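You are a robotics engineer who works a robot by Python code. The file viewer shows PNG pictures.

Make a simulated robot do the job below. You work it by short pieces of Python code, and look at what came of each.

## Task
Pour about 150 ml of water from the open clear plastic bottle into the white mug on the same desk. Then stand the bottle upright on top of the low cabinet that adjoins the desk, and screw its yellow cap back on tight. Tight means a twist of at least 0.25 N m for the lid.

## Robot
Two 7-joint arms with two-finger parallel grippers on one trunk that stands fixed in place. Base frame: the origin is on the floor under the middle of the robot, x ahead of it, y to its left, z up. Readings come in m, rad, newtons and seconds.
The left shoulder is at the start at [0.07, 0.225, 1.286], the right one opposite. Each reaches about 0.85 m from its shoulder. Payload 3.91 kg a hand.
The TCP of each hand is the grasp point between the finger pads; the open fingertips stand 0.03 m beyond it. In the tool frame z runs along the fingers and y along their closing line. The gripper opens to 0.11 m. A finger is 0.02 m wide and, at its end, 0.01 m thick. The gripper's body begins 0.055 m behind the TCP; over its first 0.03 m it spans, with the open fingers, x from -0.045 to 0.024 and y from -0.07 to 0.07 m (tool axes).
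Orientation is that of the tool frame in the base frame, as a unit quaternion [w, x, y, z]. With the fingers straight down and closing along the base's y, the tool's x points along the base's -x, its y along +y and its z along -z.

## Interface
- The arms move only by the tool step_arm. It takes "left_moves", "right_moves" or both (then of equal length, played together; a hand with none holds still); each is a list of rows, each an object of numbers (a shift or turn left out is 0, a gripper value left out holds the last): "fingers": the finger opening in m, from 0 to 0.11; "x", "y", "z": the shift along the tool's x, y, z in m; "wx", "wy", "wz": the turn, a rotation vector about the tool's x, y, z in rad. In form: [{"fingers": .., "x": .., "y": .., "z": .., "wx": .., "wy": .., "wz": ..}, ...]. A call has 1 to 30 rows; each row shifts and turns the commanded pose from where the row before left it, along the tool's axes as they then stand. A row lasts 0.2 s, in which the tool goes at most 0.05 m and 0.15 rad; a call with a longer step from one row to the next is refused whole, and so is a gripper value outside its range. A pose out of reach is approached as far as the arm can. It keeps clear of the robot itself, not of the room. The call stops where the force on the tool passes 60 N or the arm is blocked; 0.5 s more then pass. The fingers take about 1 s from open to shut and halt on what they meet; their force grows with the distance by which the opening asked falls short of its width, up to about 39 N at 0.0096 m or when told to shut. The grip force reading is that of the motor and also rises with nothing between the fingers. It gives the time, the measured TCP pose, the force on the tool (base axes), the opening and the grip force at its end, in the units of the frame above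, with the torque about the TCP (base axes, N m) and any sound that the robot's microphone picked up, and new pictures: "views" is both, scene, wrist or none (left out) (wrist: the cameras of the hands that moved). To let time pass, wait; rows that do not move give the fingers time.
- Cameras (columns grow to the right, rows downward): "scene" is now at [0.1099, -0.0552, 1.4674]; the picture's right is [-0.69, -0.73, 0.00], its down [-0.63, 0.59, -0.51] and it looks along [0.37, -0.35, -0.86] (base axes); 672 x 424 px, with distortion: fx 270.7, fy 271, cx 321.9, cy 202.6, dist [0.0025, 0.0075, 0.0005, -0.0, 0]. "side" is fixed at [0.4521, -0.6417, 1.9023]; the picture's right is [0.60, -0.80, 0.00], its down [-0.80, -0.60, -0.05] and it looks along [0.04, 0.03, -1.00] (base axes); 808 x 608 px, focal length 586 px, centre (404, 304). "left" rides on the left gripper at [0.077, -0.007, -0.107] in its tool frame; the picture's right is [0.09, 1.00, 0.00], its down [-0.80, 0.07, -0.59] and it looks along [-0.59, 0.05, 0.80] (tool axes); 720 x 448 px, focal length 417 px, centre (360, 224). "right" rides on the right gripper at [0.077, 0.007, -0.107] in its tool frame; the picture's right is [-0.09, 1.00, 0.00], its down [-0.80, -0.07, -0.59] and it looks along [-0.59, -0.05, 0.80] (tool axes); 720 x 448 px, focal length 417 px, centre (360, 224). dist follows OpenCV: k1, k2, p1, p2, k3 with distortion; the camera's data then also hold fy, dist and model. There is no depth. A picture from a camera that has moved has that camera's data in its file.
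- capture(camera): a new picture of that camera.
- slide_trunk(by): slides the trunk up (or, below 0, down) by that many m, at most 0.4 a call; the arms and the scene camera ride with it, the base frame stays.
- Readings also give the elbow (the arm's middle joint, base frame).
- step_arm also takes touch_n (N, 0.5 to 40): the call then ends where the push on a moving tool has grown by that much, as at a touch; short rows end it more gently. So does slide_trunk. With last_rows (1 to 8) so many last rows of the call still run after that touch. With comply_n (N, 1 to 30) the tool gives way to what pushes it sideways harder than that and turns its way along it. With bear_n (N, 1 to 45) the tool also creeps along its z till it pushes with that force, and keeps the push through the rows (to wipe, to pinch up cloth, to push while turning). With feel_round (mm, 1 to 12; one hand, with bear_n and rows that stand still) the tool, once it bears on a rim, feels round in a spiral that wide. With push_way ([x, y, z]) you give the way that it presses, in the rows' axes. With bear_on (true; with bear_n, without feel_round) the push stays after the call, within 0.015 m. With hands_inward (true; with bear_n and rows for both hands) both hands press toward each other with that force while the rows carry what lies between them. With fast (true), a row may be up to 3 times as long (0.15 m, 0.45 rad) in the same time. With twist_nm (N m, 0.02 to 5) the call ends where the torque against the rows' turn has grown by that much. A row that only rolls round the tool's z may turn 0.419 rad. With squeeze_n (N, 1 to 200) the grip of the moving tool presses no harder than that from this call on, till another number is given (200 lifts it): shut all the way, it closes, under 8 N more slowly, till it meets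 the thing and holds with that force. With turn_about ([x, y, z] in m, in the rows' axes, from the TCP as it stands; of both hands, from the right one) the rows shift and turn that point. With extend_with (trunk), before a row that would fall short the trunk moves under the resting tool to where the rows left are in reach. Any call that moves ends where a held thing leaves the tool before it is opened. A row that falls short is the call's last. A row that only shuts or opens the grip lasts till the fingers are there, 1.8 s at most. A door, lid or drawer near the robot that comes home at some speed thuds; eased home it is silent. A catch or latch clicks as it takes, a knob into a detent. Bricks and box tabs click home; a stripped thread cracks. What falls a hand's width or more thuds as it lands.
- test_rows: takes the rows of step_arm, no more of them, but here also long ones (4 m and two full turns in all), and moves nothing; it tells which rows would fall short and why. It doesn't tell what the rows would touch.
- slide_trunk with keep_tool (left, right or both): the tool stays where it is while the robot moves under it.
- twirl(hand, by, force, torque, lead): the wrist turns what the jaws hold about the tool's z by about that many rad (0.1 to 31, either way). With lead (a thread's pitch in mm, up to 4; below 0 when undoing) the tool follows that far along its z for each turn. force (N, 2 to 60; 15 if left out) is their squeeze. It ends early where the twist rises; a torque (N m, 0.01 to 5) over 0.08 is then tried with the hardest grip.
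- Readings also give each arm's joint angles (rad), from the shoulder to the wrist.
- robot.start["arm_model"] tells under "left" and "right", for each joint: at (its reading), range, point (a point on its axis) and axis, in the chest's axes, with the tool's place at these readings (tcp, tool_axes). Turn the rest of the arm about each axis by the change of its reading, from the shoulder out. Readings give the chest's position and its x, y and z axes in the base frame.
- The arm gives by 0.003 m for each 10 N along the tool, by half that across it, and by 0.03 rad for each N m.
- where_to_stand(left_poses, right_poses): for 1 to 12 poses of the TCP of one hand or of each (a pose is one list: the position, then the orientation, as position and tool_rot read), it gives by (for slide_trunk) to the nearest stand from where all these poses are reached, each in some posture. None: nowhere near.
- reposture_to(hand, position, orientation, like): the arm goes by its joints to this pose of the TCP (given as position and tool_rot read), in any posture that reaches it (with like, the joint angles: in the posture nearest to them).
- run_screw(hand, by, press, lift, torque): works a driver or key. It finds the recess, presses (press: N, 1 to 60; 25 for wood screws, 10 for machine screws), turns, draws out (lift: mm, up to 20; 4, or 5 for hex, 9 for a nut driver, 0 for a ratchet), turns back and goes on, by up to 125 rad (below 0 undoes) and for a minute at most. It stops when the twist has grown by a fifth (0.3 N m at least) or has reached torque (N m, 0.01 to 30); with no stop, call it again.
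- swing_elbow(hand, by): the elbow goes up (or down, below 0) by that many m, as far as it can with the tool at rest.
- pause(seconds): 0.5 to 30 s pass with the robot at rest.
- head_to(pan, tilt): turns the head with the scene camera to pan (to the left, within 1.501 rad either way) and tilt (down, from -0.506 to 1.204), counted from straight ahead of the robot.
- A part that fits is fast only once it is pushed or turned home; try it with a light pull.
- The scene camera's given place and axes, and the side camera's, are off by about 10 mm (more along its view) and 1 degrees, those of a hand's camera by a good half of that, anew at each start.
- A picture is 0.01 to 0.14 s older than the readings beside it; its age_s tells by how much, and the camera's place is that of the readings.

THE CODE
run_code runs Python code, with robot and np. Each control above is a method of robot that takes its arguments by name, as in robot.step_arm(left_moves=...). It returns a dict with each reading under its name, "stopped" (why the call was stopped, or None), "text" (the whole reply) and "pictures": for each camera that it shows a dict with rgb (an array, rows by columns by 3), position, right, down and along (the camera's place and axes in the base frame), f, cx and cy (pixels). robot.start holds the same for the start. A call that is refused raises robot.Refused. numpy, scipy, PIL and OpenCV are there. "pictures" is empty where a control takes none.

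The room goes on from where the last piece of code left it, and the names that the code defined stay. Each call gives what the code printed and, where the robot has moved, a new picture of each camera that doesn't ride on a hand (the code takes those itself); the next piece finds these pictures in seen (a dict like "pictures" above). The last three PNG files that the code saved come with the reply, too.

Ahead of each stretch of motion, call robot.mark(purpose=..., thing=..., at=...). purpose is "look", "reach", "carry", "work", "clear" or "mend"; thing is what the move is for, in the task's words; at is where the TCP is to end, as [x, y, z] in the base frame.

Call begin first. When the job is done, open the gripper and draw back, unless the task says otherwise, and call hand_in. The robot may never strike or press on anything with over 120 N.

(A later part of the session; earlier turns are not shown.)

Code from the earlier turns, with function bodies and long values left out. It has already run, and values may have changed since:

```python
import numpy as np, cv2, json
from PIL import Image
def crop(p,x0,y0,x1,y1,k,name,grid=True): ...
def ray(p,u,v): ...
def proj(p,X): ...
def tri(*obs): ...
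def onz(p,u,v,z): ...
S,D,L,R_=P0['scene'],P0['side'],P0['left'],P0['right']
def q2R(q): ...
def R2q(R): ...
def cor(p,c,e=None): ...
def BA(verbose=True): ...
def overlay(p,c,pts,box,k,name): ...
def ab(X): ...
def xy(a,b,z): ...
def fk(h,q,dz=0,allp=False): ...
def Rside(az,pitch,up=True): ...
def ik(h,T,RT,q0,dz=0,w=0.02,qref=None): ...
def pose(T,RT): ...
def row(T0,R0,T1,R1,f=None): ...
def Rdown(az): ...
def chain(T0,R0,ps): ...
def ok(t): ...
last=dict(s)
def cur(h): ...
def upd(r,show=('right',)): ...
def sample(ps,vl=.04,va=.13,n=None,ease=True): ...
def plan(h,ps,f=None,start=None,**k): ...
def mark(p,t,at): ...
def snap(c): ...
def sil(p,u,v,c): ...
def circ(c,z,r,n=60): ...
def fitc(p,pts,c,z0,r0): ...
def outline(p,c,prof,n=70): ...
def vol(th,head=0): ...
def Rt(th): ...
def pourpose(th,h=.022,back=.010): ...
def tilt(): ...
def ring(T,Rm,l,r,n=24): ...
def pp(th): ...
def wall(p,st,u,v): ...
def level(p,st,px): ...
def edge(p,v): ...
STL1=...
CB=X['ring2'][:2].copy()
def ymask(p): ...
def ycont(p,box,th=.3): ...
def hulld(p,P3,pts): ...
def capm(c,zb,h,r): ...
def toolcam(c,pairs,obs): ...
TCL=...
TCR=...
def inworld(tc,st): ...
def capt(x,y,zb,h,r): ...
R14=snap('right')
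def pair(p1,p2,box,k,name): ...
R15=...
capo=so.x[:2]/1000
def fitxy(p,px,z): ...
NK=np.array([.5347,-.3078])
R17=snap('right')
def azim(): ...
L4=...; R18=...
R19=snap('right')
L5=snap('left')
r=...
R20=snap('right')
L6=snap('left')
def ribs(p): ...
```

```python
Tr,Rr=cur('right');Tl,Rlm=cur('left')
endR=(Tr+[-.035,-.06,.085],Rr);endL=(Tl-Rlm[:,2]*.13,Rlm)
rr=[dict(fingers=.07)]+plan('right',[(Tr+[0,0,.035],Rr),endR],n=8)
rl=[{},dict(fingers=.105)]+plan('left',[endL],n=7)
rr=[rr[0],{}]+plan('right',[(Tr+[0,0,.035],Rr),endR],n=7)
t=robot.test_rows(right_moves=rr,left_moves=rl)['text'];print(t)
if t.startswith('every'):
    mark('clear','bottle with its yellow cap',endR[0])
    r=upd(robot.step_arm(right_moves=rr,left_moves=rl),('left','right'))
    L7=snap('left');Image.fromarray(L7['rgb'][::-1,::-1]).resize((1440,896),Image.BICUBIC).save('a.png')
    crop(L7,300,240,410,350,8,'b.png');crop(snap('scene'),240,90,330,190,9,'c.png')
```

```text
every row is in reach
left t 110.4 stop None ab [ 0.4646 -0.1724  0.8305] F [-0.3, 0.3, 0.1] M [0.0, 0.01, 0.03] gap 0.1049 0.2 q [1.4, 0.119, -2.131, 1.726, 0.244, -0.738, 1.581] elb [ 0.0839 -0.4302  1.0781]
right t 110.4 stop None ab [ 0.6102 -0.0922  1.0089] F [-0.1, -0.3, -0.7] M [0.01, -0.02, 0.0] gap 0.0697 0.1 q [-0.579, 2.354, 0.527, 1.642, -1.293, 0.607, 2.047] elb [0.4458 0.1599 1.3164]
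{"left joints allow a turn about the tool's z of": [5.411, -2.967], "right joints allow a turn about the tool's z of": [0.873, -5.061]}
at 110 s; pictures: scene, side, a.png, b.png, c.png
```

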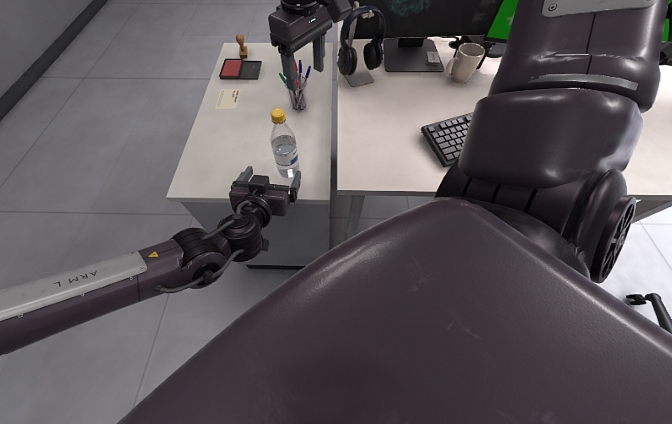

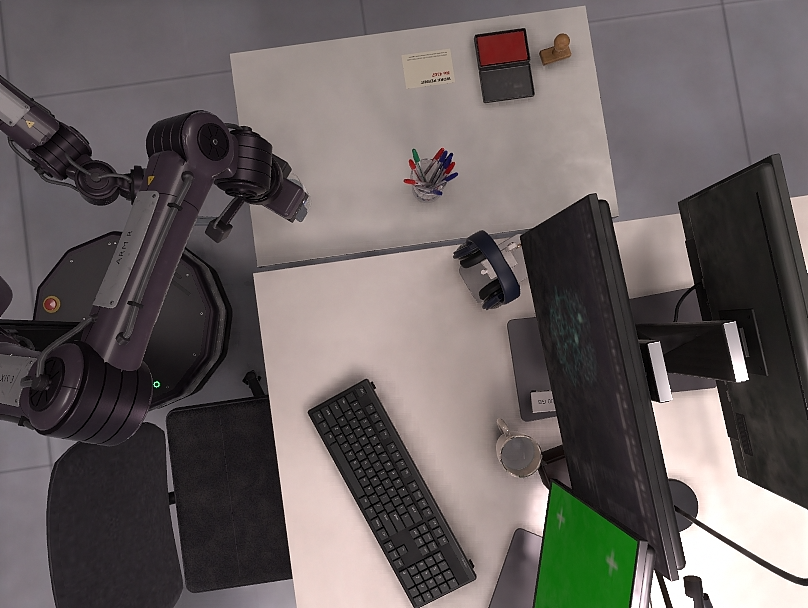

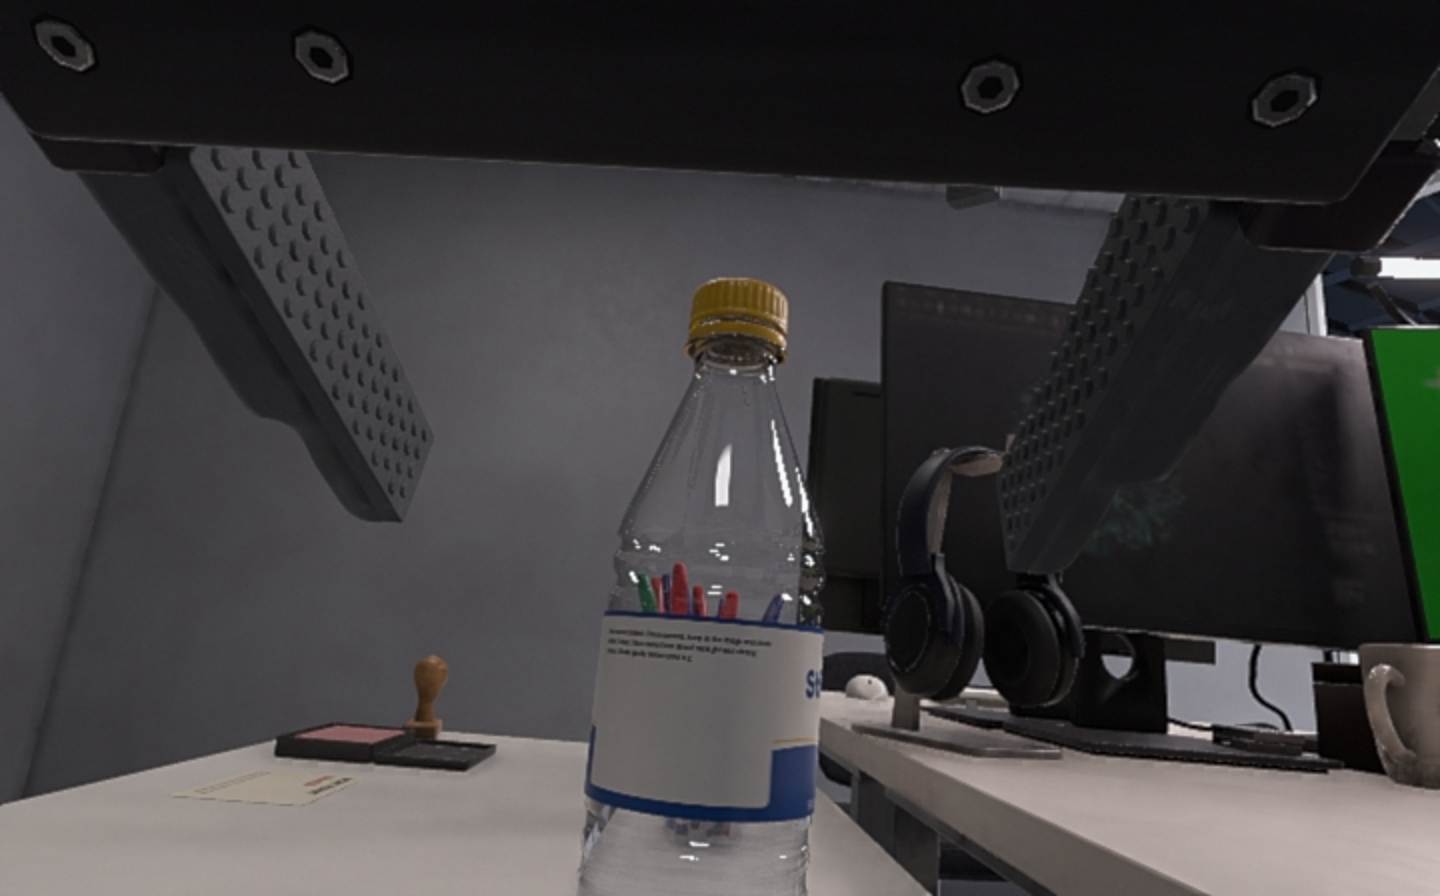

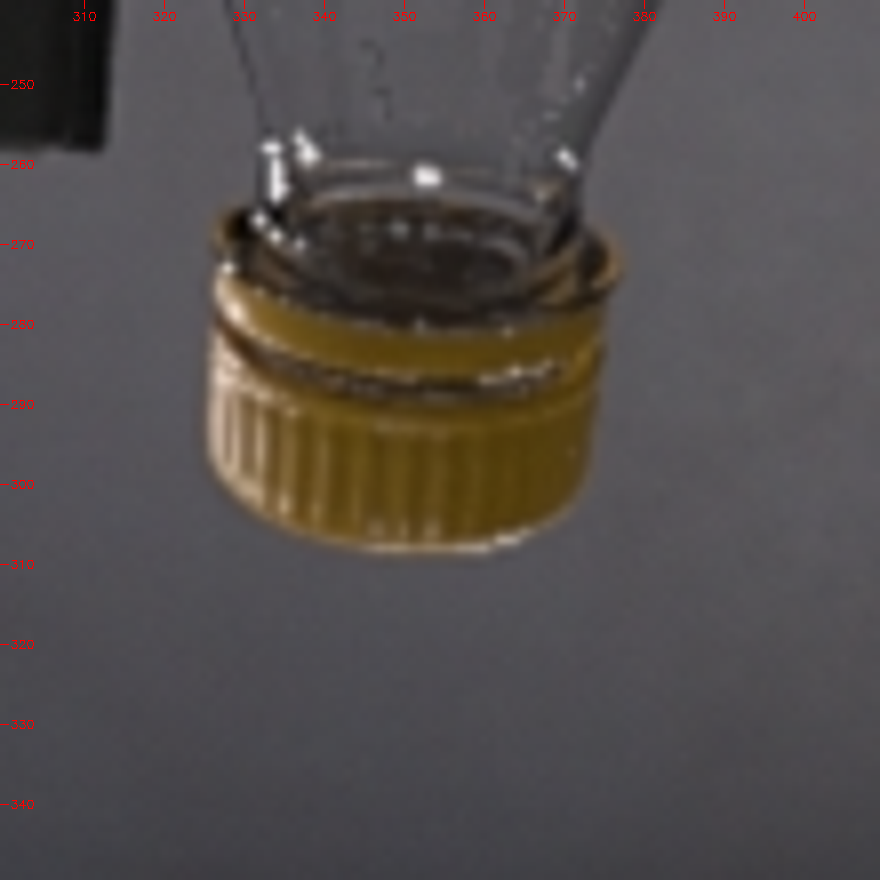

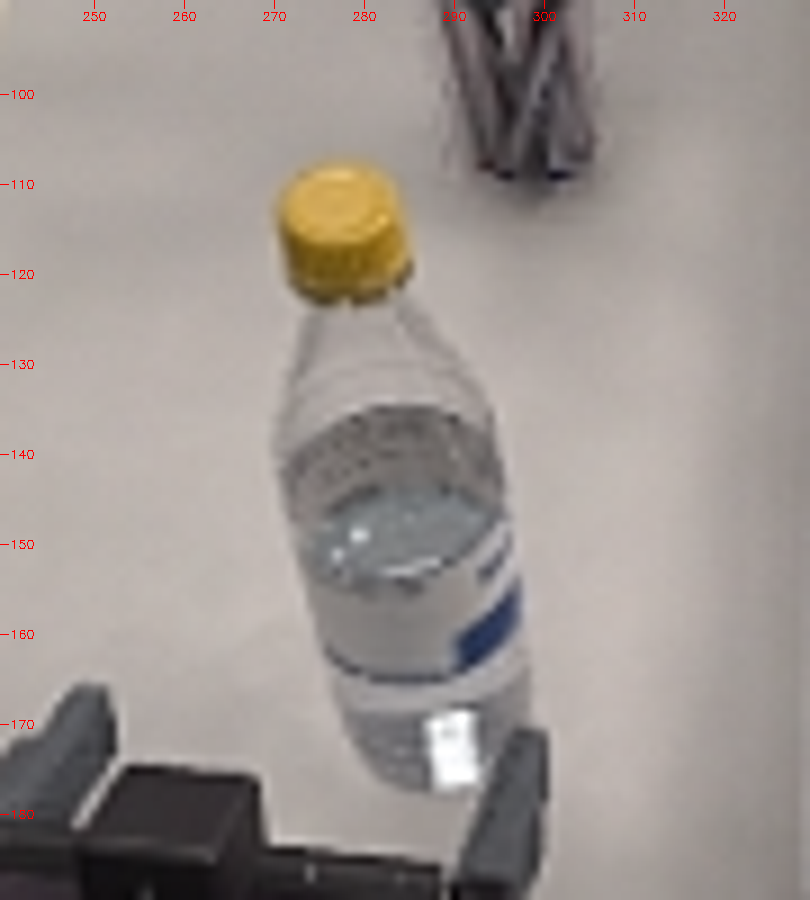

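```python
p7=inworld(TCL,cur('left'));p1=inworld(TCL,STL1)
def zn(p,u,v,r):
    o,d=ray(p,u,v);t=((CB-o[:2])@d[:2])/(d[:2]@d[:2])-r/np.linalg.norm(d[:2]);return round((o+t*d)[2],4)
print('before: ring low/top, lip',zn(p1,349,338.5,.0155),zn(p1,349,346,.0155),zn(p1,347,360.5,.0123))
print('now: ring low/top, cap low/top',zn(p7,351,280.5,.0155),zn(p7,351,286.5,.0155),zn(p7,351,289.5,.0155),zn(p7,350,308.3,.0145))
De=snap('side');a=cv2.GaussianBlur(D['rgb'],(5,5),0).astype(float);b=cv2.GaussianBlur(De['rgb'],(5,5),0).astype(float)
Image.fromarray(np.clip(abs(a-b).max(2)*5,0,255).astype(np.uint8)).save('a.png')
```

```text
before: ring low/top, lip 0.8851 0.8893 0.8997
now: ring low/top, cap low/top 0.8849 0.8887 0.8907 0.9034
at 110 s; pictures: a.png
```

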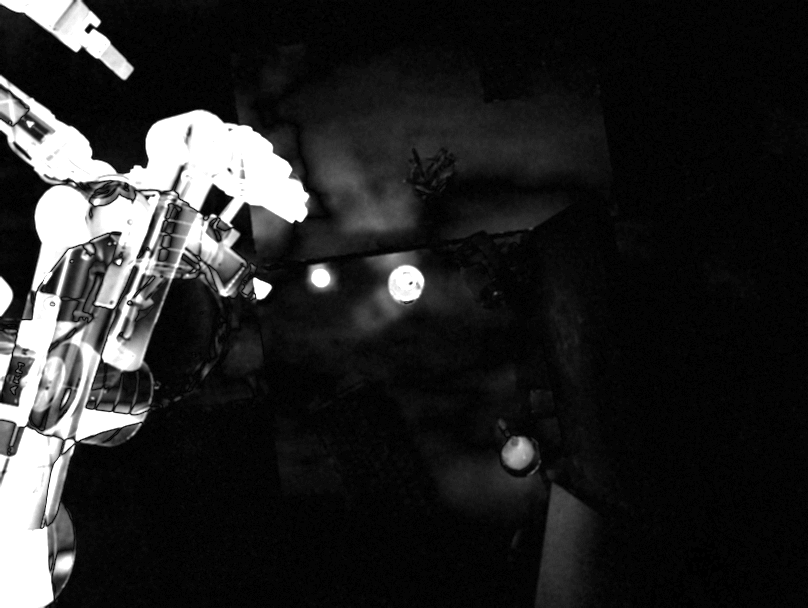

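Request:
hand_in()

```text
Handed in.
```

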